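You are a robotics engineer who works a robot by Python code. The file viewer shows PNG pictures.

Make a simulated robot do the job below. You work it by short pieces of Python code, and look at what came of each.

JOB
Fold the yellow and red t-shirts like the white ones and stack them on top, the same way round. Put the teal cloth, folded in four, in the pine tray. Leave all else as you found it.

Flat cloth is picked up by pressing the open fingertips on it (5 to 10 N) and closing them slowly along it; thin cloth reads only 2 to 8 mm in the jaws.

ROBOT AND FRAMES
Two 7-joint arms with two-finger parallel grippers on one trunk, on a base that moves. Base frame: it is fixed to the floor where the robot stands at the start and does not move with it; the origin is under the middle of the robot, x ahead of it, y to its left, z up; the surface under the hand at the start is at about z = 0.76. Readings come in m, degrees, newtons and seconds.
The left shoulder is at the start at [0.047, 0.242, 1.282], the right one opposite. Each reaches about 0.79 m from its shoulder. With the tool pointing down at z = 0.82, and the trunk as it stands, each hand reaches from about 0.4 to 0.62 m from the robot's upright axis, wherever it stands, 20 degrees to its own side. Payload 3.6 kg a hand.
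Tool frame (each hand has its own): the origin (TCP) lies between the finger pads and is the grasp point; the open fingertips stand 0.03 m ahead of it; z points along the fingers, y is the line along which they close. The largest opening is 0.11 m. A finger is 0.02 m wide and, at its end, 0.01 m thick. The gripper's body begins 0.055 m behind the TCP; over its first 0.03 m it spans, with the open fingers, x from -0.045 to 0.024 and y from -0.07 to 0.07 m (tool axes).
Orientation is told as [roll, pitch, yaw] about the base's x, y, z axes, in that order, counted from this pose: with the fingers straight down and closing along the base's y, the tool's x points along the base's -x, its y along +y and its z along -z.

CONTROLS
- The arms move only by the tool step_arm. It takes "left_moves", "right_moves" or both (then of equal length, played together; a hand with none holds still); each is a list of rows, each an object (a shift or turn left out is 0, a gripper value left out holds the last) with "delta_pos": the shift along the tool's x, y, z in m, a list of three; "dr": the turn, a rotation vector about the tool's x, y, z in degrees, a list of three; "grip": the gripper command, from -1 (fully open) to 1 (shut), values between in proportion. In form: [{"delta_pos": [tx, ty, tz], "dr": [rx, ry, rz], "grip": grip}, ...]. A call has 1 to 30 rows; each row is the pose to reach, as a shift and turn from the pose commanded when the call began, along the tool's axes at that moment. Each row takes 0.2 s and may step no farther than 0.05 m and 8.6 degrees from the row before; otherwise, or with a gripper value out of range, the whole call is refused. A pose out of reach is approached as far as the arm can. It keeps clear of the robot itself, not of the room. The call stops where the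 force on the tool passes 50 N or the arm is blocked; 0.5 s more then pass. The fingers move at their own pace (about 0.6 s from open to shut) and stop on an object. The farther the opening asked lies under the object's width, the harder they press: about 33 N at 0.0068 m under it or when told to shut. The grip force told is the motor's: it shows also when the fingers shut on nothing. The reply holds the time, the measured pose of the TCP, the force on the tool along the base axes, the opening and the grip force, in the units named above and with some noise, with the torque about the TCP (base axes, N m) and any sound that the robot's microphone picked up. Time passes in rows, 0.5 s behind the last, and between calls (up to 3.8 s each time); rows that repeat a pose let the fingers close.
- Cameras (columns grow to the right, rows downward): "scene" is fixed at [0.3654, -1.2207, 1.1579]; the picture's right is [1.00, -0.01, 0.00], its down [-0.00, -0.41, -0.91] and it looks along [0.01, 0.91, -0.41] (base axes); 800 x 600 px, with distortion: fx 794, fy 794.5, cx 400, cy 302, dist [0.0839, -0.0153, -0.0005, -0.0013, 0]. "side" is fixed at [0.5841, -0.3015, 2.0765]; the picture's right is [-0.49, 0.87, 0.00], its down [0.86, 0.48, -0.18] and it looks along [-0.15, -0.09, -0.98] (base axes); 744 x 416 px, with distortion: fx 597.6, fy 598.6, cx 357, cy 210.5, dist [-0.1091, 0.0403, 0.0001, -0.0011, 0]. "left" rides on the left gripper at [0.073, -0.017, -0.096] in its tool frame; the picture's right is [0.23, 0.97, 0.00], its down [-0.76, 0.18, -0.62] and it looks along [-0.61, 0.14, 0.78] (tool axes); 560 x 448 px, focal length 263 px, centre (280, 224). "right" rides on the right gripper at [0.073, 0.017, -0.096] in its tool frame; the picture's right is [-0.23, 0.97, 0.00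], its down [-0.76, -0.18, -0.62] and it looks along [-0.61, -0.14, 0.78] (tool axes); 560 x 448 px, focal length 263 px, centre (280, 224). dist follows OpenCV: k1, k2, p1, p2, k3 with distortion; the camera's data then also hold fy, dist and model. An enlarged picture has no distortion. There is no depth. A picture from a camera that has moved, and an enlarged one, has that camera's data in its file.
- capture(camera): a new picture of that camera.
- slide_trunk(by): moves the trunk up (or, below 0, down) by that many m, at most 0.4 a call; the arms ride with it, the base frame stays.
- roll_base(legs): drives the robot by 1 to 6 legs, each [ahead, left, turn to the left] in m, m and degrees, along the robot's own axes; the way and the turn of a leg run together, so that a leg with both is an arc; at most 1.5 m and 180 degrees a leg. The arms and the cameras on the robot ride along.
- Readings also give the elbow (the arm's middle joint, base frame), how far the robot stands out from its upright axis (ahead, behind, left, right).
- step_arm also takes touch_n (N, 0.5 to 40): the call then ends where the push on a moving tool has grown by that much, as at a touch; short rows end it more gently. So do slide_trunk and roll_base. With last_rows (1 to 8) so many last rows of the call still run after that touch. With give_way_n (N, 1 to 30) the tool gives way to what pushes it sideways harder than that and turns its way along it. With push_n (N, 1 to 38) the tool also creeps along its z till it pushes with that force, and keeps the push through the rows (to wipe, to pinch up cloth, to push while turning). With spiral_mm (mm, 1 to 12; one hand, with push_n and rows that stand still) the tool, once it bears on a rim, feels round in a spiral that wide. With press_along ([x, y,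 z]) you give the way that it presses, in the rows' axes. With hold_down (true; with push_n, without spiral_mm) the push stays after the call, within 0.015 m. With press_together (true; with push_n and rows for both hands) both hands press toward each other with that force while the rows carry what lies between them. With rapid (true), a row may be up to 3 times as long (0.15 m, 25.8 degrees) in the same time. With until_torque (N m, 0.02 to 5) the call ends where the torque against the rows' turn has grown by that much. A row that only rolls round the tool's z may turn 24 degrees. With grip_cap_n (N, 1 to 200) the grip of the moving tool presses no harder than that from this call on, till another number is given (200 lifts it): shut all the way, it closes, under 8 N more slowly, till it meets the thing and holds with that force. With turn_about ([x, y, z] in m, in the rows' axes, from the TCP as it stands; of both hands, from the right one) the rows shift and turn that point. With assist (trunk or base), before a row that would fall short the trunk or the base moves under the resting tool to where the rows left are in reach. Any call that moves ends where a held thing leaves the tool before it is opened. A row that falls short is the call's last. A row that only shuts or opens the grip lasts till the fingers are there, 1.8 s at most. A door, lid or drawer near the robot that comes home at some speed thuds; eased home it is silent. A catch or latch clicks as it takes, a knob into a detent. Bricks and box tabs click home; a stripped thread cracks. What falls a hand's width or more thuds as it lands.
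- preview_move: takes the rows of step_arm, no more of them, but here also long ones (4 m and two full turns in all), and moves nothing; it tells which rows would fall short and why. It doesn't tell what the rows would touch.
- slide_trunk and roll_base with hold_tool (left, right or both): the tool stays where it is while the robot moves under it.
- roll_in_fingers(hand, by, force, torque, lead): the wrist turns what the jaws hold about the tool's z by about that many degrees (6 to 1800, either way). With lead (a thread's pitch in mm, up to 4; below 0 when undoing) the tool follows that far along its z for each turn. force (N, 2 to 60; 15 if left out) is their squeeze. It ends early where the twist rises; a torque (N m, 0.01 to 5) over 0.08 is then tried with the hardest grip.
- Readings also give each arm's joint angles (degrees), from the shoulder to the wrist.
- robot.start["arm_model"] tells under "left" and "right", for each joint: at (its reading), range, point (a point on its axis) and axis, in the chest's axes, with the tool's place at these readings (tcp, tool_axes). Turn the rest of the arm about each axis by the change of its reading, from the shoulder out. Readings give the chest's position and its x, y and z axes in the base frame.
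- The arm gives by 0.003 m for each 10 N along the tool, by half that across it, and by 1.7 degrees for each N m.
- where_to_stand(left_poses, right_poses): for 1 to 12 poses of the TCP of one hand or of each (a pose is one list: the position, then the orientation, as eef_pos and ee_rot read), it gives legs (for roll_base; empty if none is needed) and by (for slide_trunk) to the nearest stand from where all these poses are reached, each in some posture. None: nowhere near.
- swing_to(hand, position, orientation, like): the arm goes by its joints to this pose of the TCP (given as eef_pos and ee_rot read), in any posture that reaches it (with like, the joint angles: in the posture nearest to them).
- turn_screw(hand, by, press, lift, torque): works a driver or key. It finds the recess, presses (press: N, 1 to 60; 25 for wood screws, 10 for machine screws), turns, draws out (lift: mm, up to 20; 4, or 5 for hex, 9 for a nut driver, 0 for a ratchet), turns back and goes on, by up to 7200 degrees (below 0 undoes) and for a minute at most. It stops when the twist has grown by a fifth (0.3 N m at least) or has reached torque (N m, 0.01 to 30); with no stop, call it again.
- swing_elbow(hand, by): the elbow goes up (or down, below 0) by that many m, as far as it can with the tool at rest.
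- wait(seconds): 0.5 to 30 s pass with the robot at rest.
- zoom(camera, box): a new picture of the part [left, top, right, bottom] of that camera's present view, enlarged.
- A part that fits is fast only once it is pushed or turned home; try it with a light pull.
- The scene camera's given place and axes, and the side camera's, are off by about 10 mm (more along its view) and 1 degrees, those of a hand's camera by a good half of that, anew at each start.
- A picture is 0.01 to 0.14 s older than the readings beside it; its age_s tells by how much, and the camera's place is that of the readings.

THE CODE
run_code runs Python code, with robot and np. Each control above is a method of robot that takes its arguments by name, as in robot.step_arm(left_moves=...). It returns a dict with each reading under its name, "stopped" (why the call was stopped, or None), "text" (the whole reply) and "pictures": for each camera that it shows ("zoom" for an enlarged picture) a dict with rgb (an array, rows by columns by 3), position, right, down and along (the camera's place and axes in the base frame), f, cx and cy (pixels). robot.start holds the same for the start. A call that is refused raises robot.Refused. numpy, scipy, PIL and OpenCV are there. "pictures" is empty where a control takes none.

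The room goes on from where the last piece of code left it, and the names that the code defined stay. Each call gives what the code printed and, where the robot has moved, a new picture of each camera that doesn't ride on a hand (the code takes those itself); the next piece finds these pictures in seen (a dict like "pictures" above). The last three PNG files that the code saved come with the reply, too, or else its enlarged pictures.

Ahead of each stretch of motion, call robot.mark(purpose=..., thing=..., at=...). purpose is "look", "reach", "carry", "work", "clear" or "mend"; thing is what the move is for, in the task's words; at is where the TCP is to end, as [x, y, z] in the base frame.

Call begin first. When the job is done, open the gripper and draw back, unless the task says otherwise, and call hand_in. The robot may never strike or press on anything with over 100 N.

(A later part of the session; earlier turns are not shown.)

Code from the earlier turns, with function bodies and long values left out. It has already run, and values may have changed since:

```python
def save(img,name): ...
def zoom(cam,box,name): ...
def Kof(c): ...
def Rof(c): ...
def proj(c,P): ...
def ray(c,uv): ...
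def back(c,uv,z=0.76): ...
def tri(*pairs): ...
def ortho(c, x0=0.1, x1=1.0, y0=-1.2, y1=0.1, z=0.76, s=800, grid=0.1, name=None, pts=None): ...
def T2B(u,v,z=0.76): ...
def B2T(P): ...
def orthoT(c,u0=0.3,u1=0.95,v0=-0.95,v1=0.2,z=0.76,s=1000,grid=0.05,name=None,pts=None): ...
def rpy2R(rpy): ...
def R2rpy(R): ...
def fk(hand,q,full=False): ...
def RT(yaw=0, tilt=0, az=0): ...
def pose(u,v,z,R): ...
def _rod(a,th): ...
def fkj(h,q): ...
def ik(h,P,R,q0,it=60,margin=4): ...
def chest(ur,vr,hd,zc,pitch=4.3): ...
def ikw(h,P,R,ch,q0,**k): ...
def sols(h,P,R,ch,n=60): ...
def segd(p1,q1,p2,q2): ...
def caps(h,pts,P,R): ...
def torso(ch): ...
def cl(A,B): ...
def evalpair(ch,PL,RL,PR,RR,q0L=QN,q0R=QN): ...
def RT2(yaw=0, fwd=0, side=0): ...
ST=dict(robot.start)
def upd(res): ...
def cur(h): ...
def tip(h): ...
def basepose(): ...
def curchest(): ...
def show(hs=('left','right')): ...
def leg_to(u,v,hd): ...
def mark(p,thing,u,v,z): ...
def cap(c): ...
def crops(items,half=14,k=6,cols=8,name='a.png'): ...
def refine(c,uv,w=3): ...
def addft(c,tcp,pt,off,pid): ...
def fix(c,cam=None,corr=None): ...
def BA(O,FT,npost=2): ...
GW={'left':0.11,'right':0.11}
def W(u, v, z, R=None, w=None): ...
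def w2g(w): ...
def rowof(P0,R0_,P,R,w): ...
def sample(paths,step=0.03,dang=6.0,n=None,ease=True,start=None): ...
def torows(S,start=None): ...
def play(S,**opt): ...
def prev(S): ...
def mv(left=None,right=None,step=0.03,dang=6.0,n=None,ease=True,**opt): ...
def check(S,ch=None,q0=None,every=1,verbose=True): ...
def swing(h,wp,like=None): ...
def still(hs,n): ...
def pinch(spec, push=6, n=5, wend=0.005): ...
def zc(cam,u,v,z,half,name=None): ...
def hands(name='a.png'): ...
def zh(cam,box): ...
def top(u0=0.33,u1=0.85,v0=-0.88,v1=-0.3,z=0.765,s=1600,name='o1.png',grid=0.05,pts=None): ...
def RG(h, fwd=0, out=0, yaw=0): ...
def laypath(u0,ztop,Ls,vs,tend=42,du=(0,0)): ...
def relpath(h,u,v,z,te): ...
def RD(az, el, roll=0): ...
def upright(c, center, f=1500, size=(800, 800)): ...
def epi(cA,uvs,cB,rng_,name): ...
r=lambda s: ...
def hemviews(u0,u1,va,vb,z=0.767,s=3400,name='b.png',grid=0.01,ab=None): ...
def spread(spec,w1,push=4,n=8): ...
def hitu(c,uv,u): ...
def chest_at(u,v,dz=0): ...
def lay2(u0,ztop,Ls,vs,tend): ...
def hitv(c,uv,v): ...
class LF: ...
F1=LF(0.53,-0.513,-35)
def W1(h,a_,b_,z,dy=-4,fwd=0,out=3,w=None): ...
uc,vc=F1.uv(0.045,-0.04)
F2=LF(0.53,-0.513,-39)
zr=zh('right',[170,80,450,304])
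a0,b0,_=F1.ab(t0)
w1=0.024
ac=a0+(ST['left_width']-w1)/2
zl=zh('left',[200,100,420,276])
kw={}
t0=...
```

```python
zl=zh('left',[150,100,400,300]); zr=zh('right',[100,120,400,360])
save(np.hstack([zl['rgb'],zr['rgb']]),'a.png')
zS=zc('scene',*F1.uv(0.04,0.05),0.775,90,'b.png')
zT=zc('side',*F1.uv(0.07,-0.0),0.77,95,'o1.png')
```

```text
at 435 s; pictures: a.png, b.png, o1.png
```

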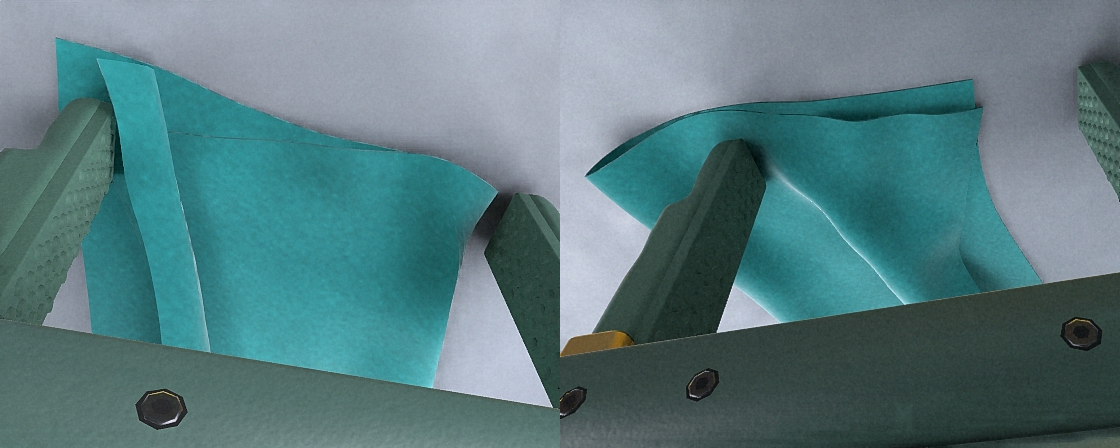

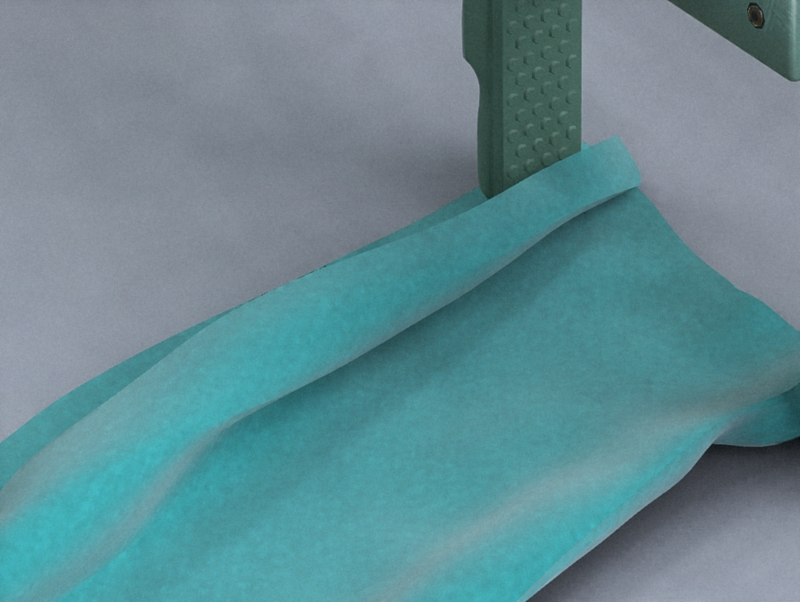

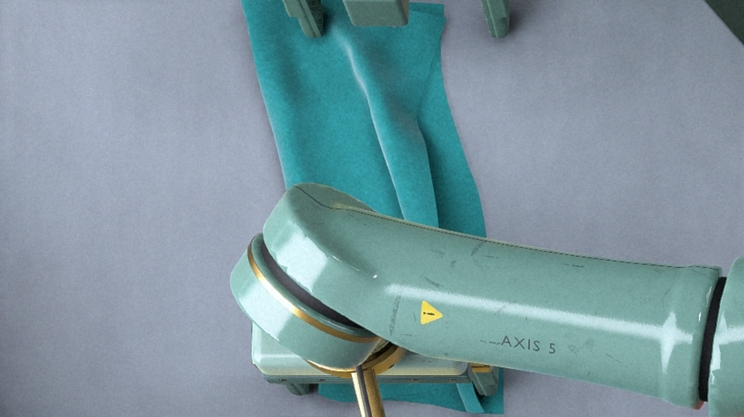

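```python
fl,fr,fS,fT=fix(zl),fix(zr),fix(zS),fix(zT)
for nm,prs in dict(tip=[(fl,(97,59)),(fS,(617,136))],bend=[(fl,(155,68)),(fS,(641,184))]).items():
    P,e=tri(*prs); print(nm,F1.ab(B2T(P)),e)
for nm,c,p in (('botL',fl,(56,39)),('baseL',fl,(172,132)),('foldL',fl,(497,192)),('botR',fr,(412,79)),('topR',fr,(423,108)),('foldR',fr,(25,176))):
    print(nm,F1.ab(B2T(back(c,p,0.764))))
print(F1.ab(tip('left')),F1.ab(tip('right')))
save(np.hstack([F1.ortho(fl,-0.02,0.16,0.03,0.15,sc=3800,grid=0.01),F1.ortho(fr,-0.02,0.16,-0.16,-0.04,sc=3800,grid=0.01)]),'b.png')
```

```text
tip [0.012 0.127 0.769] [array([ 3.2, -2. ]), array([-3.1, -2. ])]
bend [0.023 0.125 0.764] [array([ 2. , -1.3]), array([-2.1, -1.2])]
botL [0.002 0.128 0.764]
baseL [0.027 0.11  0.764]
foldL [0.109 0.107 0.764]
botR [ 0.029 -0.132  0.764]
topR [ 0.028 -0.121  0.764]
foldR [ 0.157 -0.134  0.764]
[0.061 0.102 0.765] [ 0.051 -0.119  0.764]
at 435 s; pictures: b.png
```

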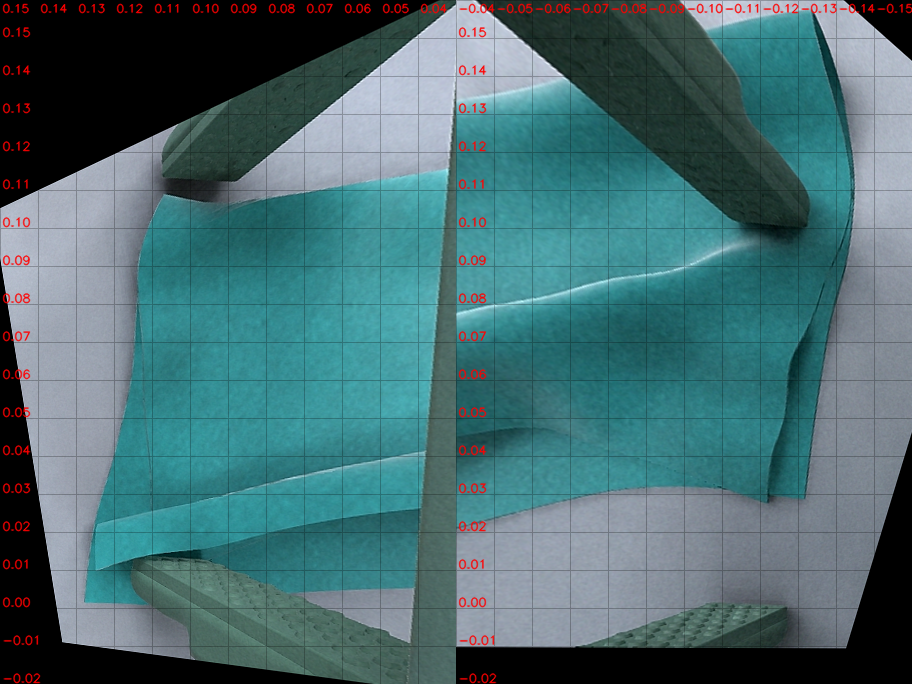

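```python
def W3(h,a_,b_,z,ang,w=None,out=0): return W(*F1.uv(a_,b_),z,RG(h,0,out,ang),w)
L=[W3('left',0.061,0.102,0.784,-38),W3('left',0.069,0.090,0.784,-30,0.036),W3('left',0.070,0.086,0.767,-28,0.036)]
R_=[W3('right',0.053,-0.118,0.780,-38,out=3),W3('right',0.081,-0.089,0.784,-30,0.06),W3('right',0.085,-0.083,0.767,-28,0.06)]
S=sample({'left':L,'right':R_},step=0.016)
pl,pr=F1.uv(0.070,0.086),F1.uv(0.085,-0.083)
endR=F1.uv(0.088,-0.137)
def rigid(p,t,dang,e1,extra=0):
    c,n=np.cos(np.radians(dang*t)),np.sin(np.radians(dang*t)); d=p-endR; d=d*(1+extra*min(1,3*t)/np.linalg.norm(d))
    return endR+(e1-endR)*t+np.array([c*d[0]-n*d[1],n*d[0]+c*d[1]])
e1=np.array([0.326,-0.69]); ts=np.linspace(0,1,6)[1:]
SL={'left':[W(*rigid(pl,t,-62,e1,0.004),0.765,RG('left',0,0,-28-62*t)) for t in ts],'right':[W(*rigid(pr,t,-62,e1),0.765,RG('right',0,0,-28-62*t)) for t in ts]}
print(np.round(rigid(pl,1,-62,e1),3),np.round(rigid(pr,1,-62,e1),3))
Sx=sample({'left':L+SL['left'],'right':R_+SL['right']},step=0.02)
print(prev(Sx)); print(check(Sx,every=3))
```

```text
[ 0.55  -0.699] [ 0.38  -0.694]
left hand would fall short: row 18, 19, 20, 21 (row 18: joint 2 at its end (1 is at the shoulder); short by 0.015 m and 3.0 degrees; the last pose is in reach with the trunk moved by -0.2 m; with assist the robot looks for a place from which the rows are in reach)
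0 eL 0.000 eR 0.000 arm 0.128 tor 0.181 sill 0.135 [  68.   10.  -71.   64.   90. -105.  -46.] [ 71.  33. -90. 107.  89. -96.  55.]
3 eL 0.000 eR 0.000 arm 0.109 tor 0.181 sill 0.132 [  70.    9.  -70.   64.   92. -108.  -40.] [ 74.  31. -89. 104.  95. -98.  48.]
6 eL 0.000 eR 0.000 arm 0.068 tor 0.168 sill 0.131 [  69.    5.  -71.   58.   89. -105.  -41.] [ 73.  27. -89.  94.  95. -97.  42.]
9 eL 0.000 eR 0.000 arm 0.072 tor 0.140 sill 0.132 [  70.   -4.  -72.   49.   87. -102.  -59.] [ 72.  33. -92. 107.  93. -97.  67.]
12 eL 0.000 eR 0.000 arm 0.063 tor 0.111 sill 0.136 [  71.  -14.  -74.   41.   86. -100.  -73.] [ 71.  38. -94. 117.  90. -98.  88.]
15 eL 0.005 eR 0.000 arm 0.057 tor 0.091 sill 0.155 [ 76. -19. -90.  39.  97. -92. -81.] [ 69.  42. -96. 125.  86. -98. 105.]
18 eL 0.019 eR 0.000 arm 0.054 tor 0.068 sill 0.178 [ 74. -19. -90.  47.  93. -91. -83.] [ 67.  45. -98. 131.  83. -99. 118.]
20 eL 0.022 eR 0.000 arm 0.054 tor 0.063 sill 0.183 [ 74. -19. -90.  48.  93. -91. -84.] [  67.   46.  -98.  132.   83. -100.  120.]
{'e': 0.022, 'arm': 0.054, 'tor': 0.063, 'sill': 0.131}
at 435 s; pictures: scene, side
```

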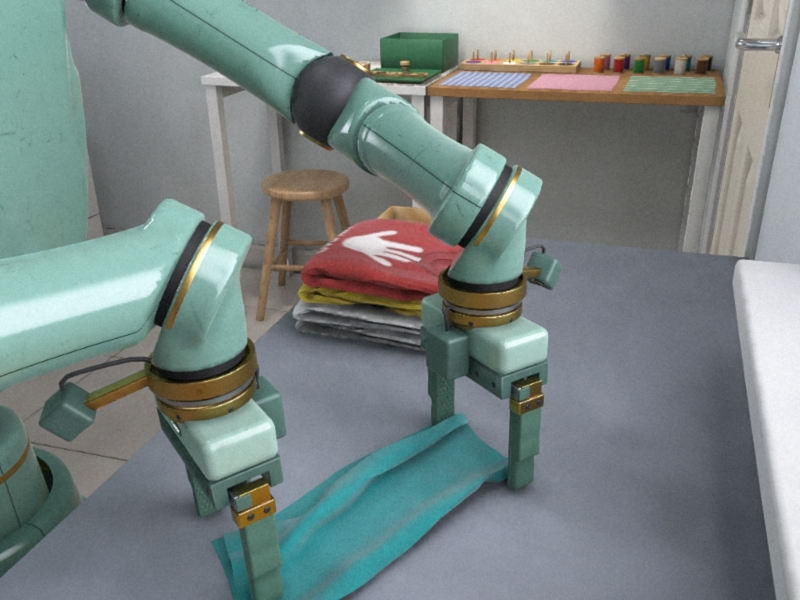

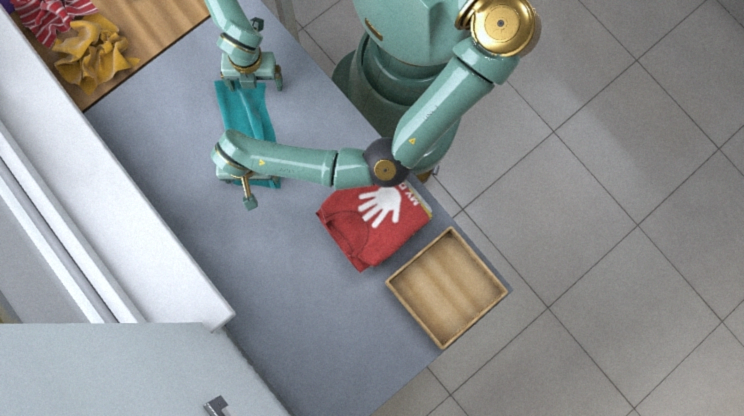

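```python
for vv in (-0.65,-0.62):
    e1=np.array([0.326,vv])
    SL={'left':[W(*rigid(pl,t,-62,e1,0.004),0.765,RG('left',0,0,-28-62*t)) for t in ts],'right':[W(*rigid(pr,t,-62,e1),0.765,RG('right',0,0,-28-62*t)) for t in ts]}
    Sx=sample({'left':L+SL['left'],'right':R_+SL['right']},step=0.02)
    print(vv,prev(Sx)); print(check(Sx,every=3,verbose=False))
```

```text
-0.65 every row is in reach
{'e': 0.0, 'arm': 0.047, 'tor': 0.043, 'sill': 0.131}
-0.62 every row is in reach
{'e': 0.0, 'arm': 0.05, 'tor': 0.031, 'sill': 0.131}
at 435 s; pictures: scene, side
```

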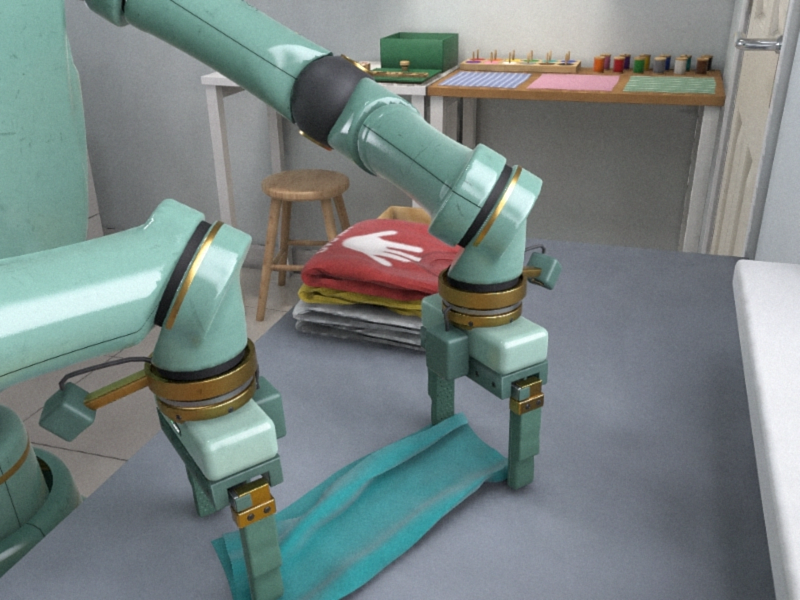

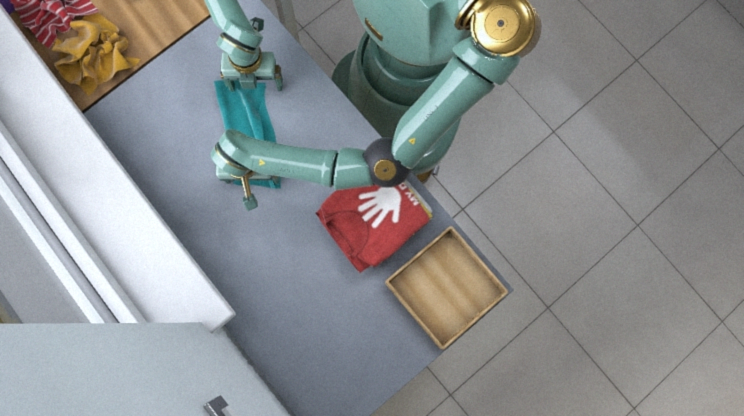

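```python
mark('reach','teal cloth',*pr,0.795)
mv(left=L[:2],right=R_[:2],step=0.016); show(['left','right'])
a,b=hands('a.png')
save(np.hstack([F1.ortho(fix(a),-0.02,0.17,0.01,0.15,sc=3800,grid=0.01),F1.ortho(fix(b),-0.02,0.17,-0.16,-0.02,sc=3800,grid=0.01)]),'b.png')
zS=zc('scene',*F1.uv(0.07,0.0),0.775,200,'o1.png')
```

```text
t 437.0 stopped None base [ 0.081 -0.53   0.   ] chest z 1.1731
  left tip [ 0.639 -0.478  0.781] rot [0.4, 0.1, -140.5] F [0.0, 0.1, 0.2] w 0.0362 gf 0.0 q [  70.    8.  -71.   64.   91. -107.  -36.]
  right tip [ 0.546 -0.633  0.782] rot [0.3, 0.1, 39.4] F [0.3, 0.2, 0.1] w 0.0595 gf 0.0 q [ 75.  27. -89.  96.  98. -99.  41.]
at 437 s; pictures: scene, side, a.png, b.png, o1.png
```

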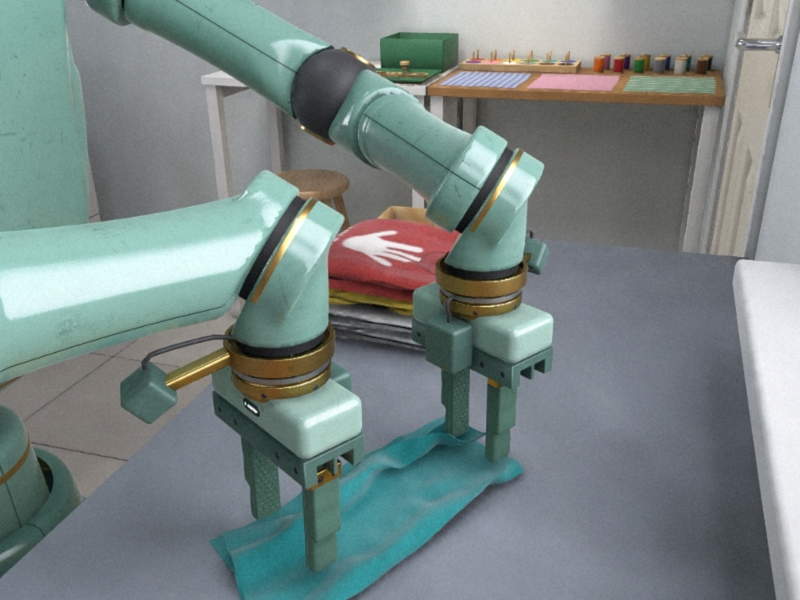

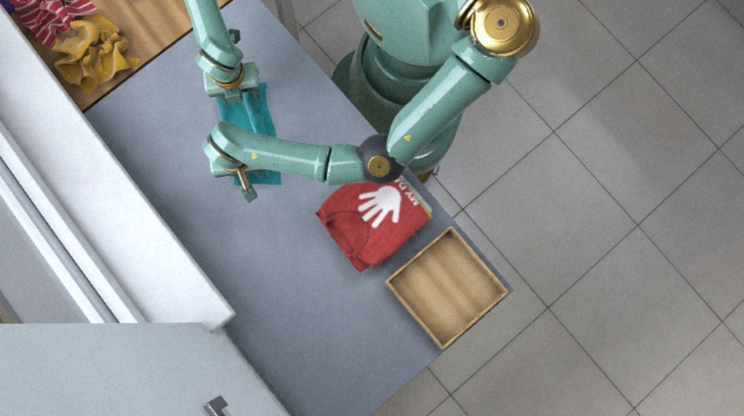

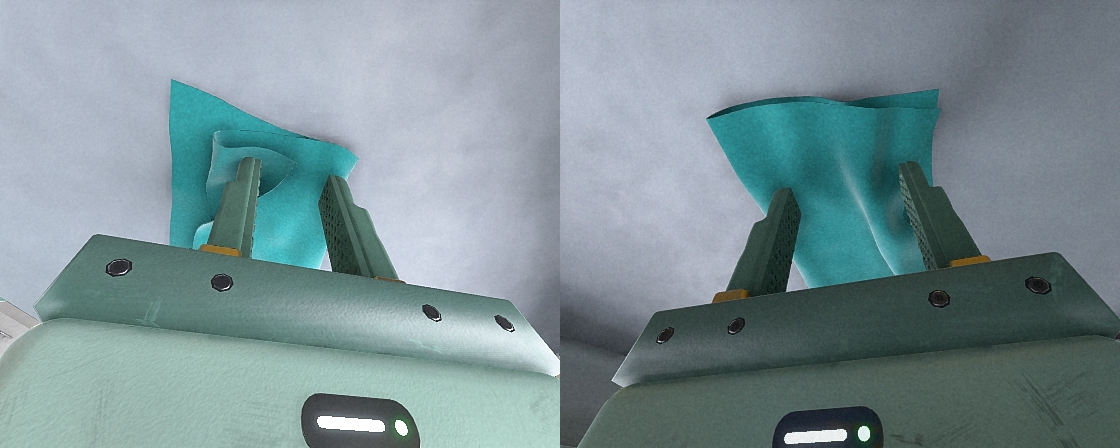

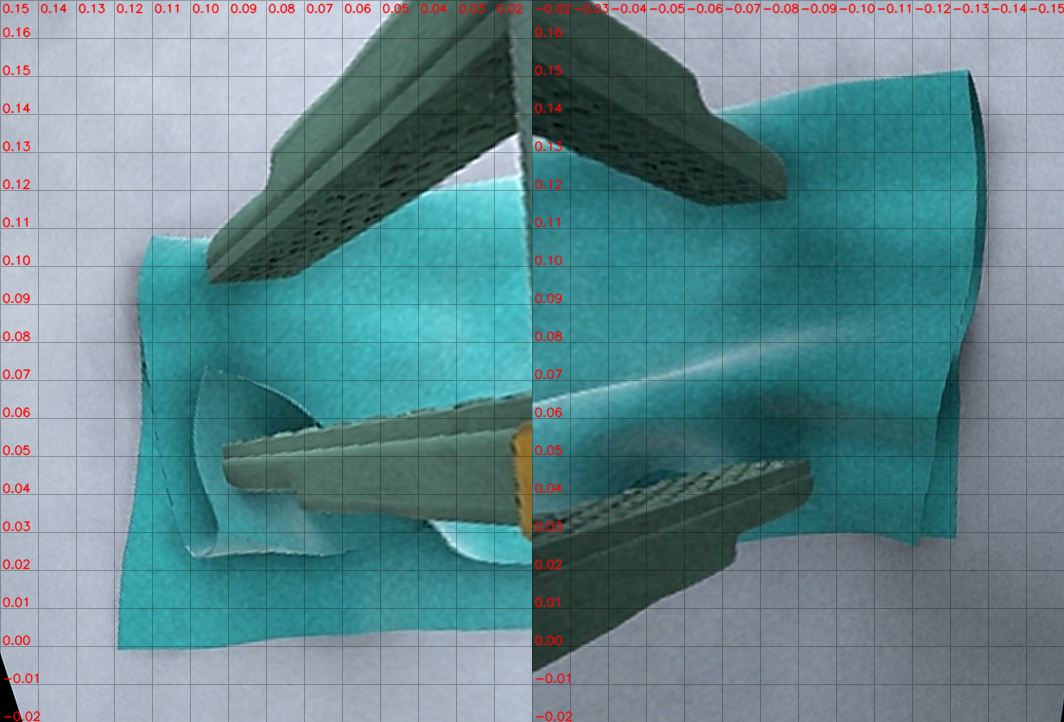

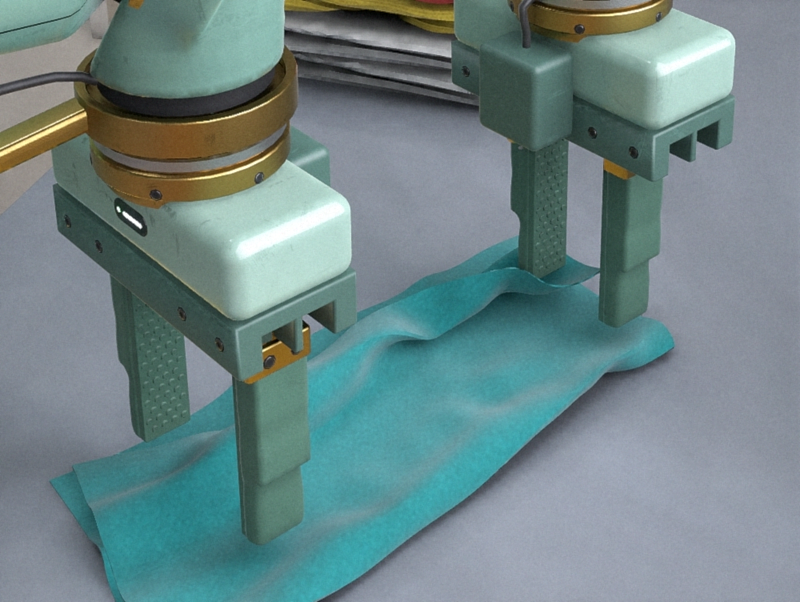

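```python
def W4(a_,b_,z,f,ang=-32,w=None): return W(*F1.uv(a_,b_),z,RG('left',f,0,ang),w)
L=[W4(0.068,0.091,0.777,-9),W4(0.05,0.093,0.773,-10),W4(0.0,0.098,0.772,-10),W4(-0.028,0.099,0.772,-10),W4(-0.03,0.098,0.792,-7),W4(0.03,0.092,0.795,-2),W4(0.068,0.088,0.787,0,-28)]
R_=[W3('right',0.084,-0.085,0.772,-29,0.06),W3('right',0.085,-0.083,0.7655,-28)]; R_+= [R_[-1]]*5
S=sample({'left':L,'right':R_},step=0.016)
print(len(S['left']),prev(S),check(S,every=2,verbose=False))
mark('mend','teal cloth',*F1.uv(0.068,0.088),0.817)
play(S); show(['left','right'])
a,b=hands('a.png')
save(np.hstack([F1.ortho(fix(a),-0.04,0.17,0.01,0.15,sc=3800,grid=0.01),F1.ortho(fix(b),-0.04,0.17,-0.16,-0.02,sc=3800,grid=0.01)]),'b.png')
zS=zc('scene',*F1.uv(0.07,0.0),0.775,200,'o1.png')
```

```text
19 every row is in reach {'e': 0.0, 'arm': 0.072, 'tor': 0.161, 'sill': 0.119}
t 441.2 stopped None base [ 0.081 -0.53   0.   ] chest z 1.1731
  left tip [ 0.636 -0.48   0.787] rot [0.0, 0.0, -138.3] F [-0.3, 0.2, -0.5] w 0.0362 gf 0.1 q [  69.    8.  -69.   64.   92. -110.  -32.]
  right tip [ 0.552 -0.629  0.766] rot [-0.1, 0.2, 41.8] F [0.1, 0.1, 0.3] w 0.0595 gf 0.1 q [ 73.  26. -89.  93.  96. -98.  36.]
at 441 s; pictures: scene, side, a.png, b.png, o1.png
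```

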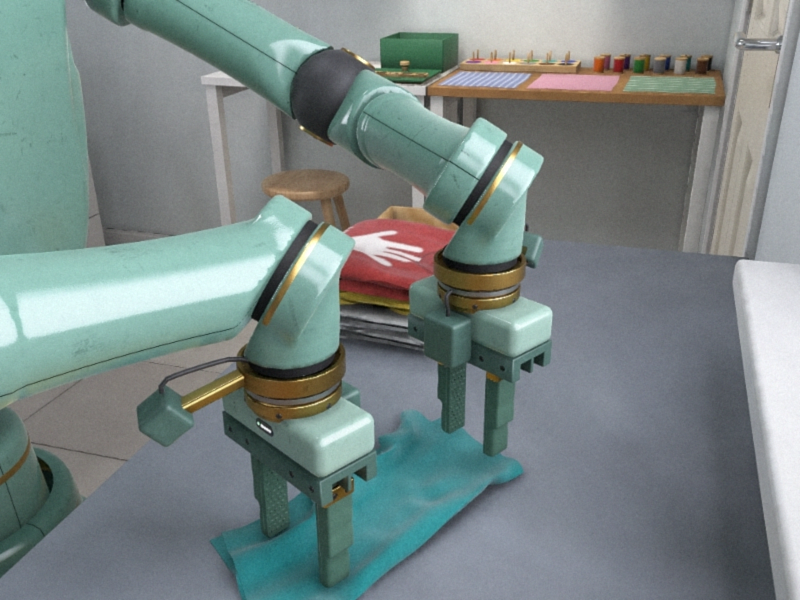

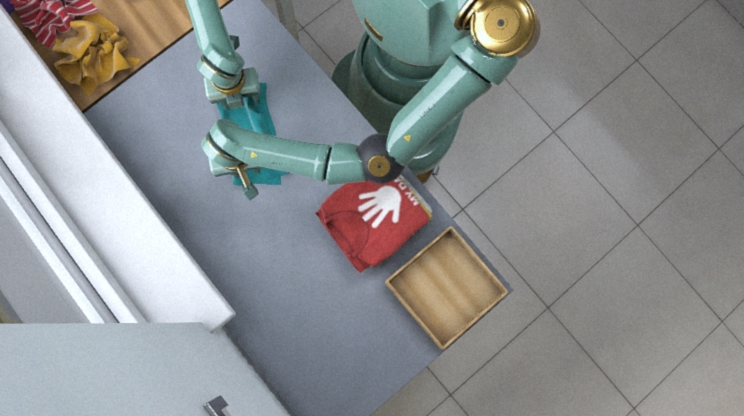

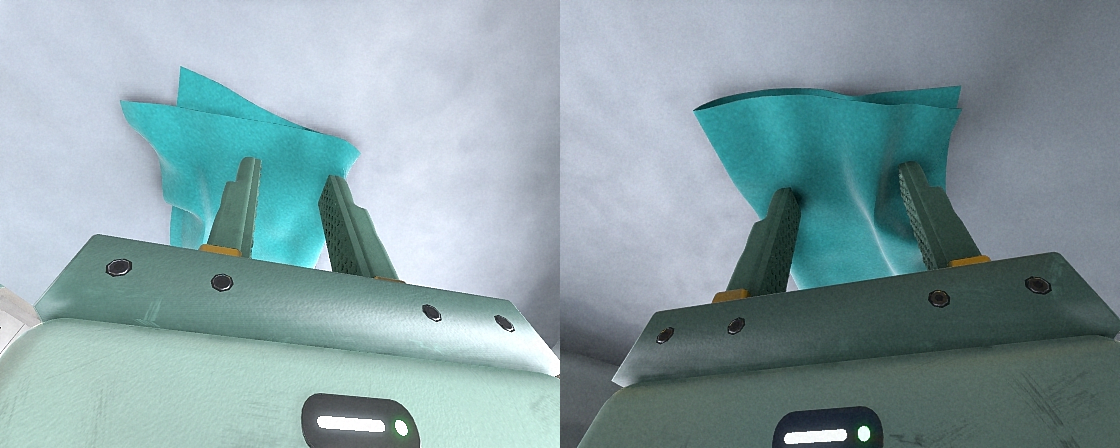

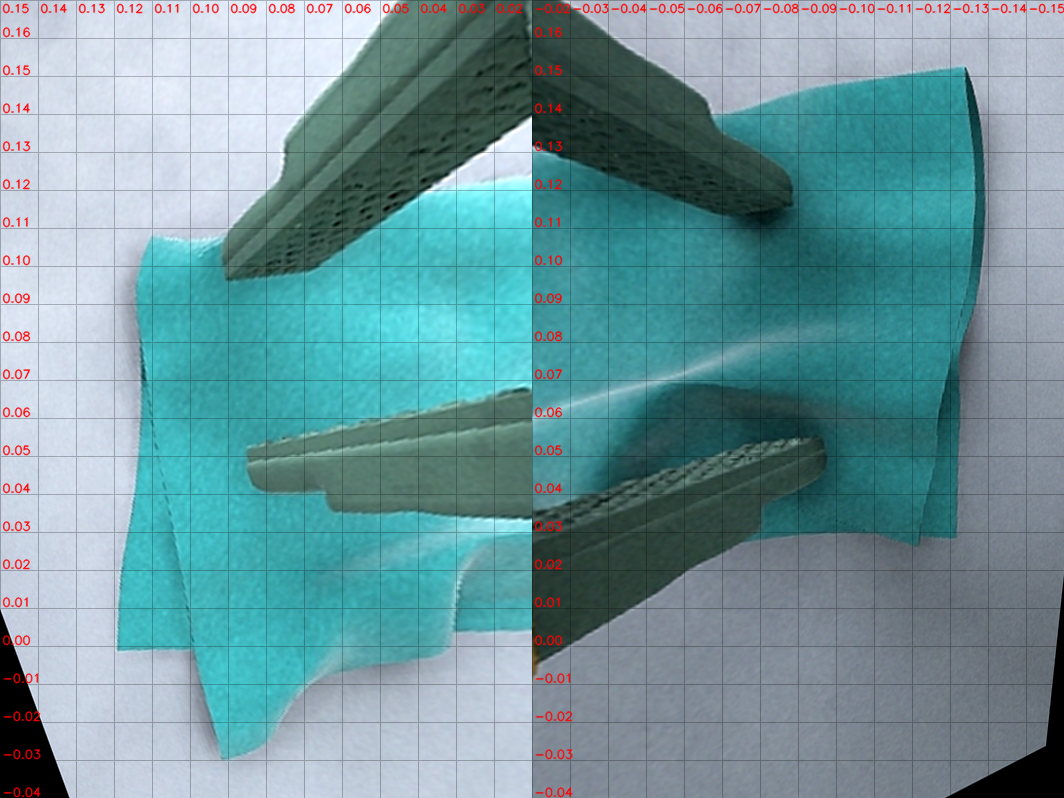

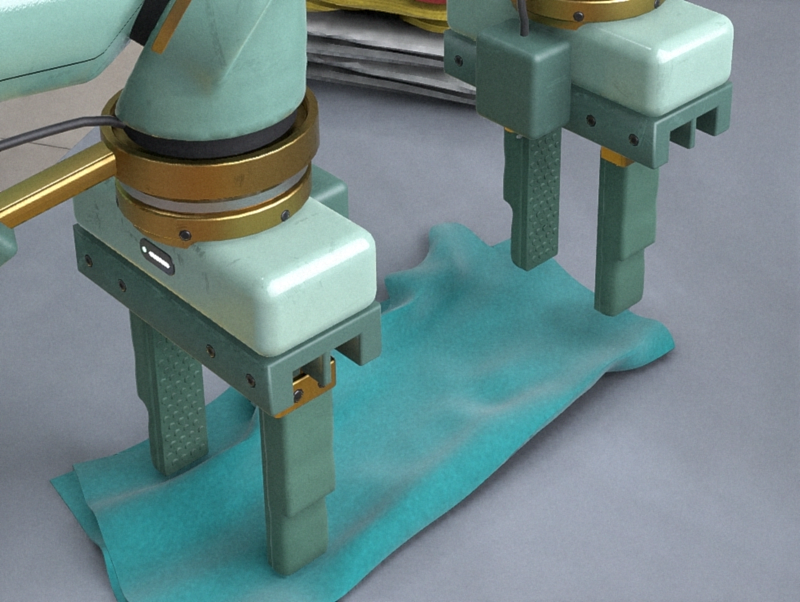

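```python
mark('work','teal cloth',0.38,-0.649,0.795)
mv(left=[W3('left',0.070,0.086,0.766,-28,0.036)],step=0.014)
upd(robot.step_arm(**still(['left','right'],4),push_n=4)); show(['left','right'])
zl_,zr_=tip('left')[2],tip('right')[2]
e1=np.array([0.326,-0.645])
SL={'left':[W(*rigid(pl,t,-62,e1,0.003),zl_,RG('left',0,0,-28-62*t)) for t in ts],'right':[W(*rigid(pr,t,-62,e1),zr_,RG('right',0,0,-28-62*t)) for t in ts]}
S=sample(SL,step=0.016,dang=5); print(len(S['left']),prev(S))
play(S,push_n=4); show(['left','right'])
a,b=hands('a.png')
top(0.28,0.64,-0.80,-0.50,s=2600,name='o1.png',grid=0.02)
zS=zc('scene',0.46,-0.645,0.77,300,'b.png')
```

```text
t 443.2 stopped None base [ 0.081 -0.53   0.   ] chest z 1.1733
  left tip [ 0.636 -0.482  0.764] rot [0.2, 0.1, -138.3] F [0.9, 0.9, 6.0] w 0.0362 gf 0.4 q [  68.    6.  -70.   61.   88. -105.  -36.]
  right tip [ 0.552 -0.63   0.764] rot [-0.3, 0.2, 41.8] F [0.4, 0.3, 3.2] w 0.0595 gf 0.0 q [ 73.  26. -89.  92.  95. -98.  36.]
18 every row is in reach
t 447.3 stopped None base [ 0.081 -0.53   0.   ] chest z 1.1732
  left tip [ 0.552 -0.655  0.763] rot [0.0, 0.1, 159.5] F [0.1, 0.0, 4.3] w 0.0361 gf 0.1 q [  66.  -17.  -76.   50.   84. -105.  -83.]
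  right tip [ 0.381 -0.649  0.762] rot [0.1, -0.4, -19.9] F [2.0, -0.6, 4.2] w 0.0595 gf 0.0 q [  68.   36. -100.  128.   84. -102.  127.]
at 447 s; pictures: scene, side, a.png, o1.png, b.png
```

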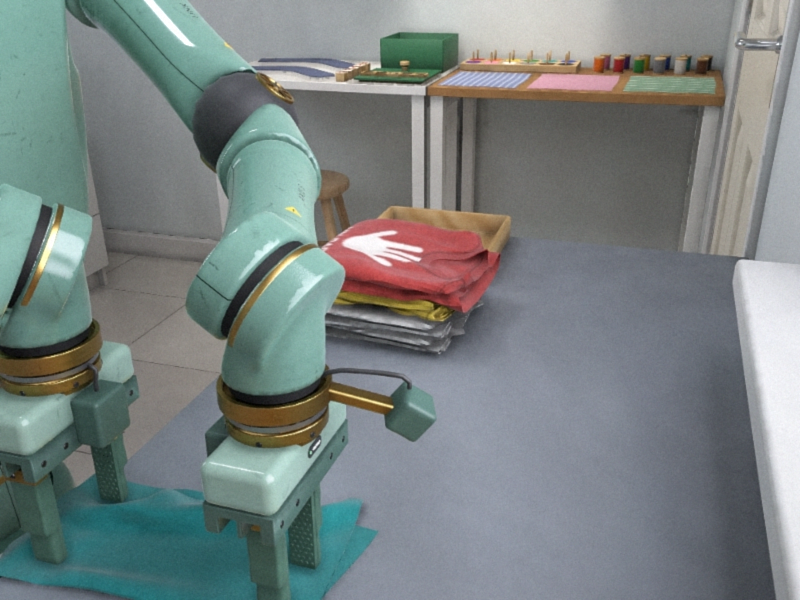

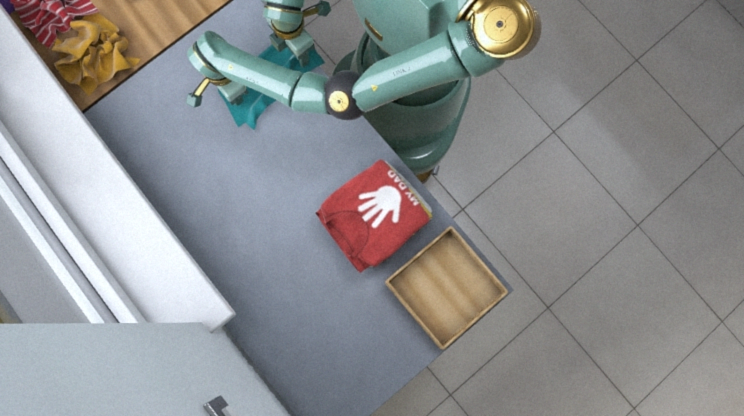

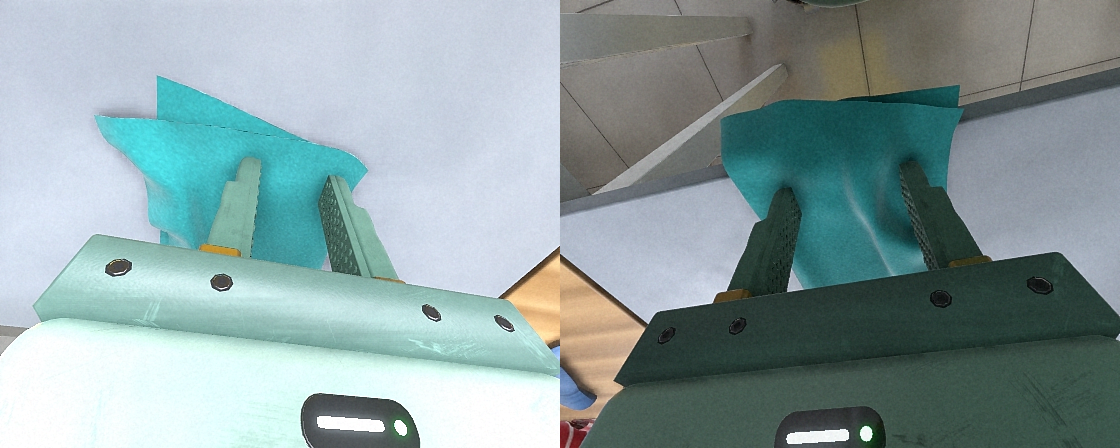

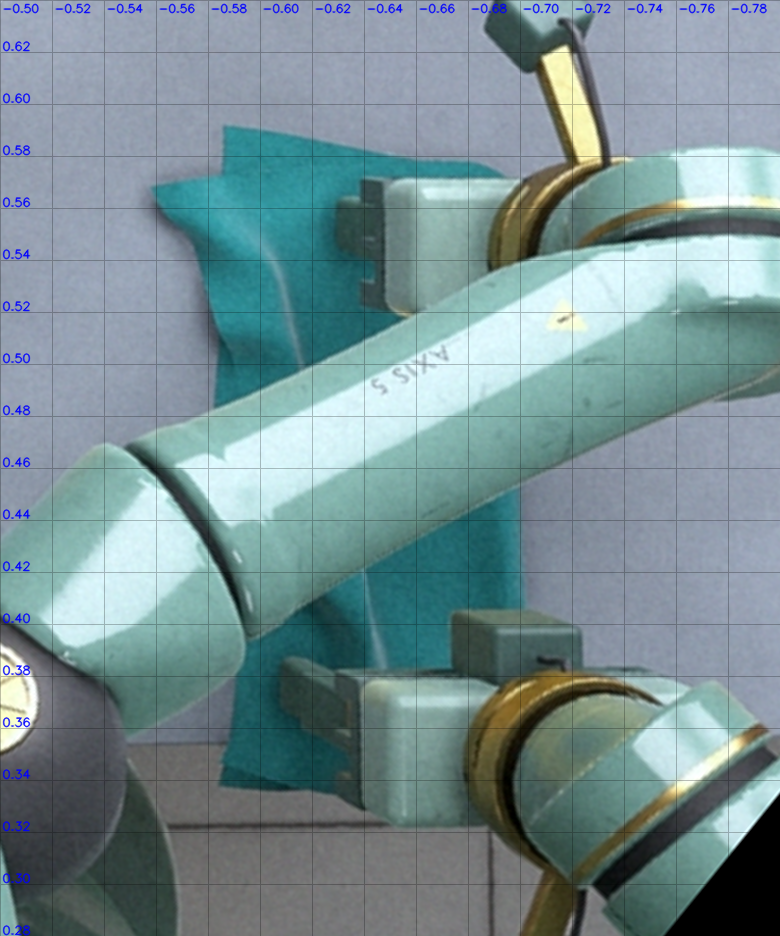

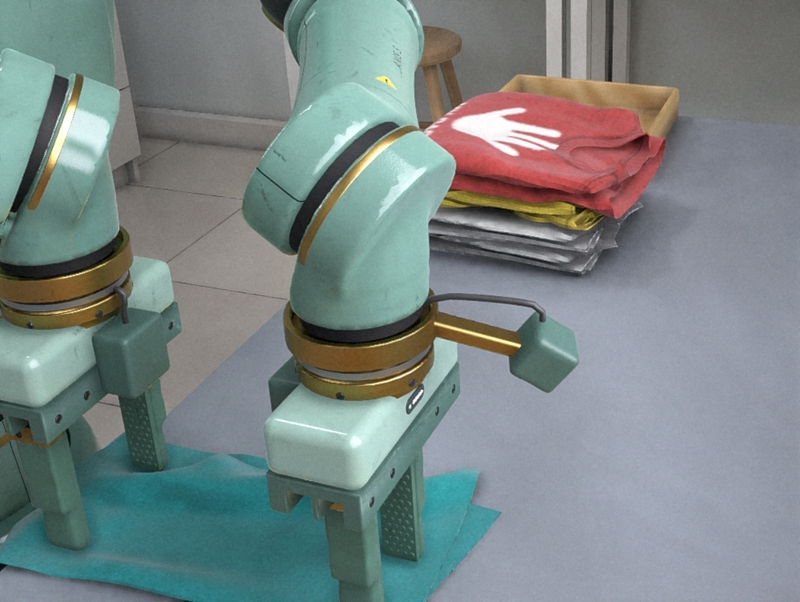

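```python
zr=zh('right',[140,60,430,292])
orthoT(fix(zr),0.30,0.42,-0.73,-0.56,z=0.762,s=5000,grid=0.01,name='b.png')
```

```text
at 447 s; pictures: b.png
```

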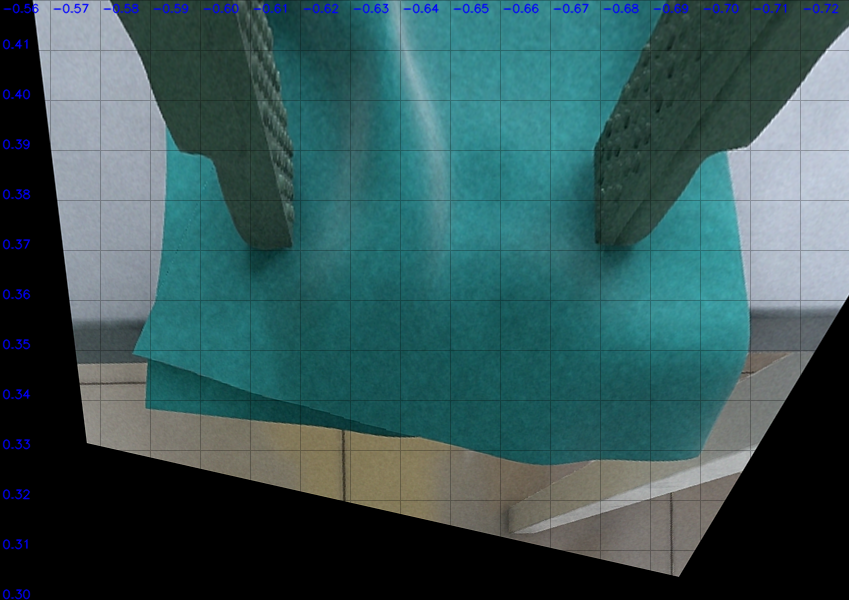

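```python
tl,tr=tip('left'),tip('right'); th=np.radians(5); d=tl[:2]-tr[:2]; pr2=tr[:2]+[-0.0145,0]
pl2=pr2+np.array([np.cos(th)*d[0]-np.sin(th)*d[1],np.sin(th)*d[0]+np.cos(th)*d[1]])
mark('work','teal cloth',*pr2,0.793)
mv(left=[W(*pl2,tl[2],RG('left',0,0,-85))],right=[W(*pr2,tr[2],RG('right',0,0,-85))],n=5,push_n=4); show(['left','right'])
zr=zh('right',[140,60,430,292])
orthoT(fix(zr),0.29,0.41,-0.73,-0.56,z=0.762,s=5000,grid=0.01,name='b.png')
L=[W(pl2[0],pl2[1],0.80,RG('left',0,0,-84)),W(0.545,-0.56,0.845,RG('left',5,4,-55),0.06),W(0.54,-0.49,0.85,RG('left',12,8,-25),0.07)]
R_=[W(pr2[0]+0.003,pr2[1],0.80,RG('right',0,0,-84)),W(0.41,-0.69,0.84,RG('right',3,4,-55),0.07),W(0.46,-0.70,0.85,RG('right',10,8,-25),0.07)]
S=sample({'left':L,'right':R_},step=0.03,dang=7.5); print(len(S['left']),prev(S),check(S,every=2,verbose=False))
```

```text
t 448.8 stopped None base [ 0.081 -0.53   0.   ] chest z 1.1732
  left tip [ 0.538 -0.64   0.763] rot [0.2, 0.0, 164.7] F [-0.6, -1.0, 4.4] w 0.0361 gf 0.1 q [  64.  -12.  -76.   60.   85. -108.  -72.]
  right tip [ 0.366 -0.649  0.762] rot [0.1, 0.2, -15.6] F [1.7, -0.7, 5.6] w 0.0596 gf 0.5 q [  67.   36. -101.  130.   84. -103.  125.]
13 every row is in reach {'e': 0.0, 'arm': 0.058, 'tor': 0.028, 'sill': 0.201}
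at 449 s; pictures: scene, side, b.png
```

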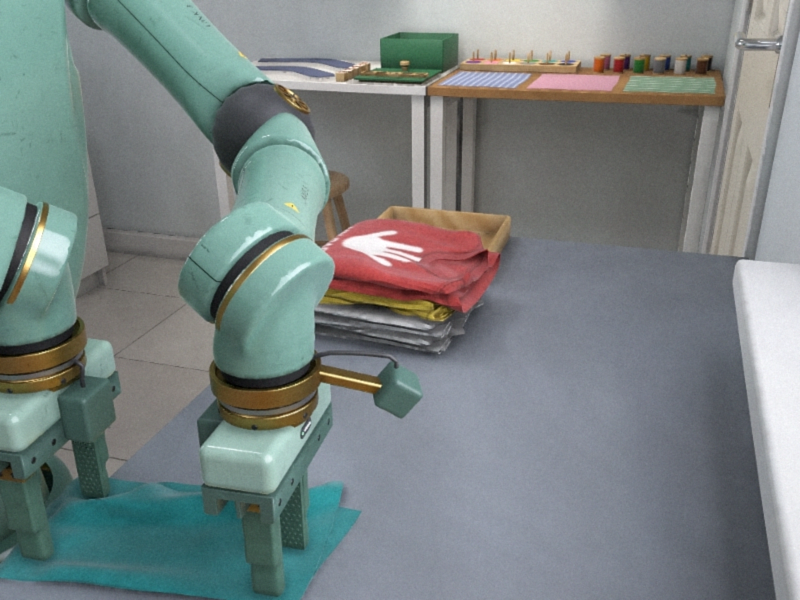

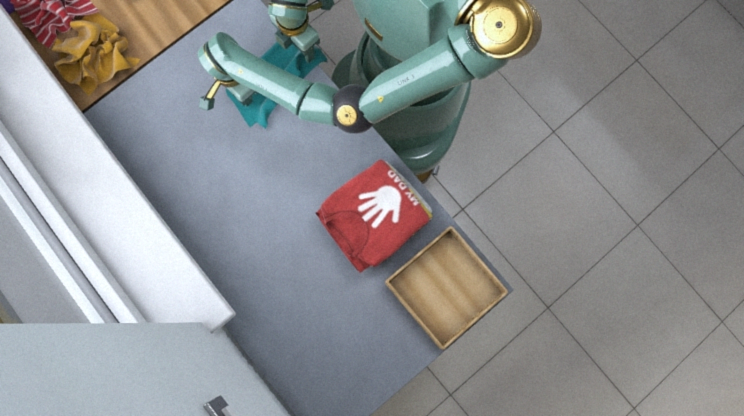

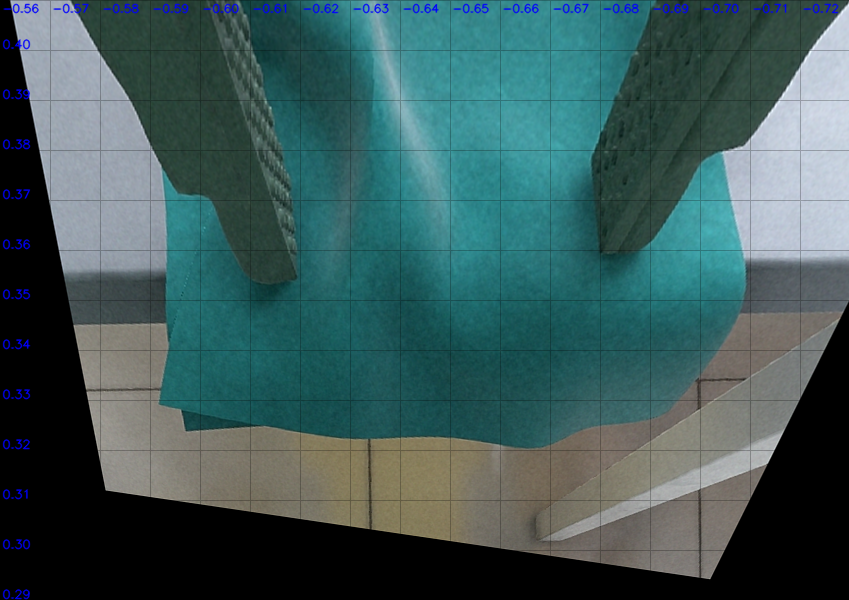

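```python
L=[W(pl2[0],pl2[1],0.80,RG('left',0,0,-84)),W(0.54,-0.545,0.845,RG('left',5,4,-50),0.06),W(0.53,-0.46,0.85,RG('left',14,8,-12),0.07)]
R_=[W(pr2[0]+0.003,pr2[1],0.80,RG('right',0,0,-84)),W(0.405,-0.66,0.84,RG('right',3,4,-52),0.07),W(0.47,-0.635,0.85,RG('right',12,8,-14),0.07)]
S=sample({'left':L,'right':R_},step=0.03,dang=7.5); print(len(S['left']),prev(S),check(S,every=1,verbose=False))
mark('clear','teal cloth',0.464,-0.64,0.88)
play(S); show(['left','right'])
a,b=hands('a.png')
top(0.28,0.64,-0.80,-0.50,s=2600,name='o1.png',grid=0.02)
orthoT(fix(a),0.0,0.7,-1.5,-0.5,z=0.755,s=900,grid=0.1,name='b.png')
```

```text
15 every row is in reach {'e': 0.0, 'arm': 0.058, 'tor': 0.027, 'sill': 0.201}
t 452.4 stopped None base [ 0.081 -0.53   0.   ] chest z 1.1737
  left tip [ 0.53  -0.459  0.848] rot [13.9, -7.8, -123.8] F [-0.1, 0.1, 0.3] w 0.0702 gf 0.1 q [  61.   31.  -68.  116.   88. -110.    7.]
  right tip [ 0.47  -0.635  0.848] rot [-12.0, -7.8, 57.7] F [0.2, 0.2, -0.1] w 0.0685 gf 0.0 q [  77.   38.  -90.  130.   86. -104.   48.]
at 452 s; pictures: scene, side, a.png, o1.png, b.png
```

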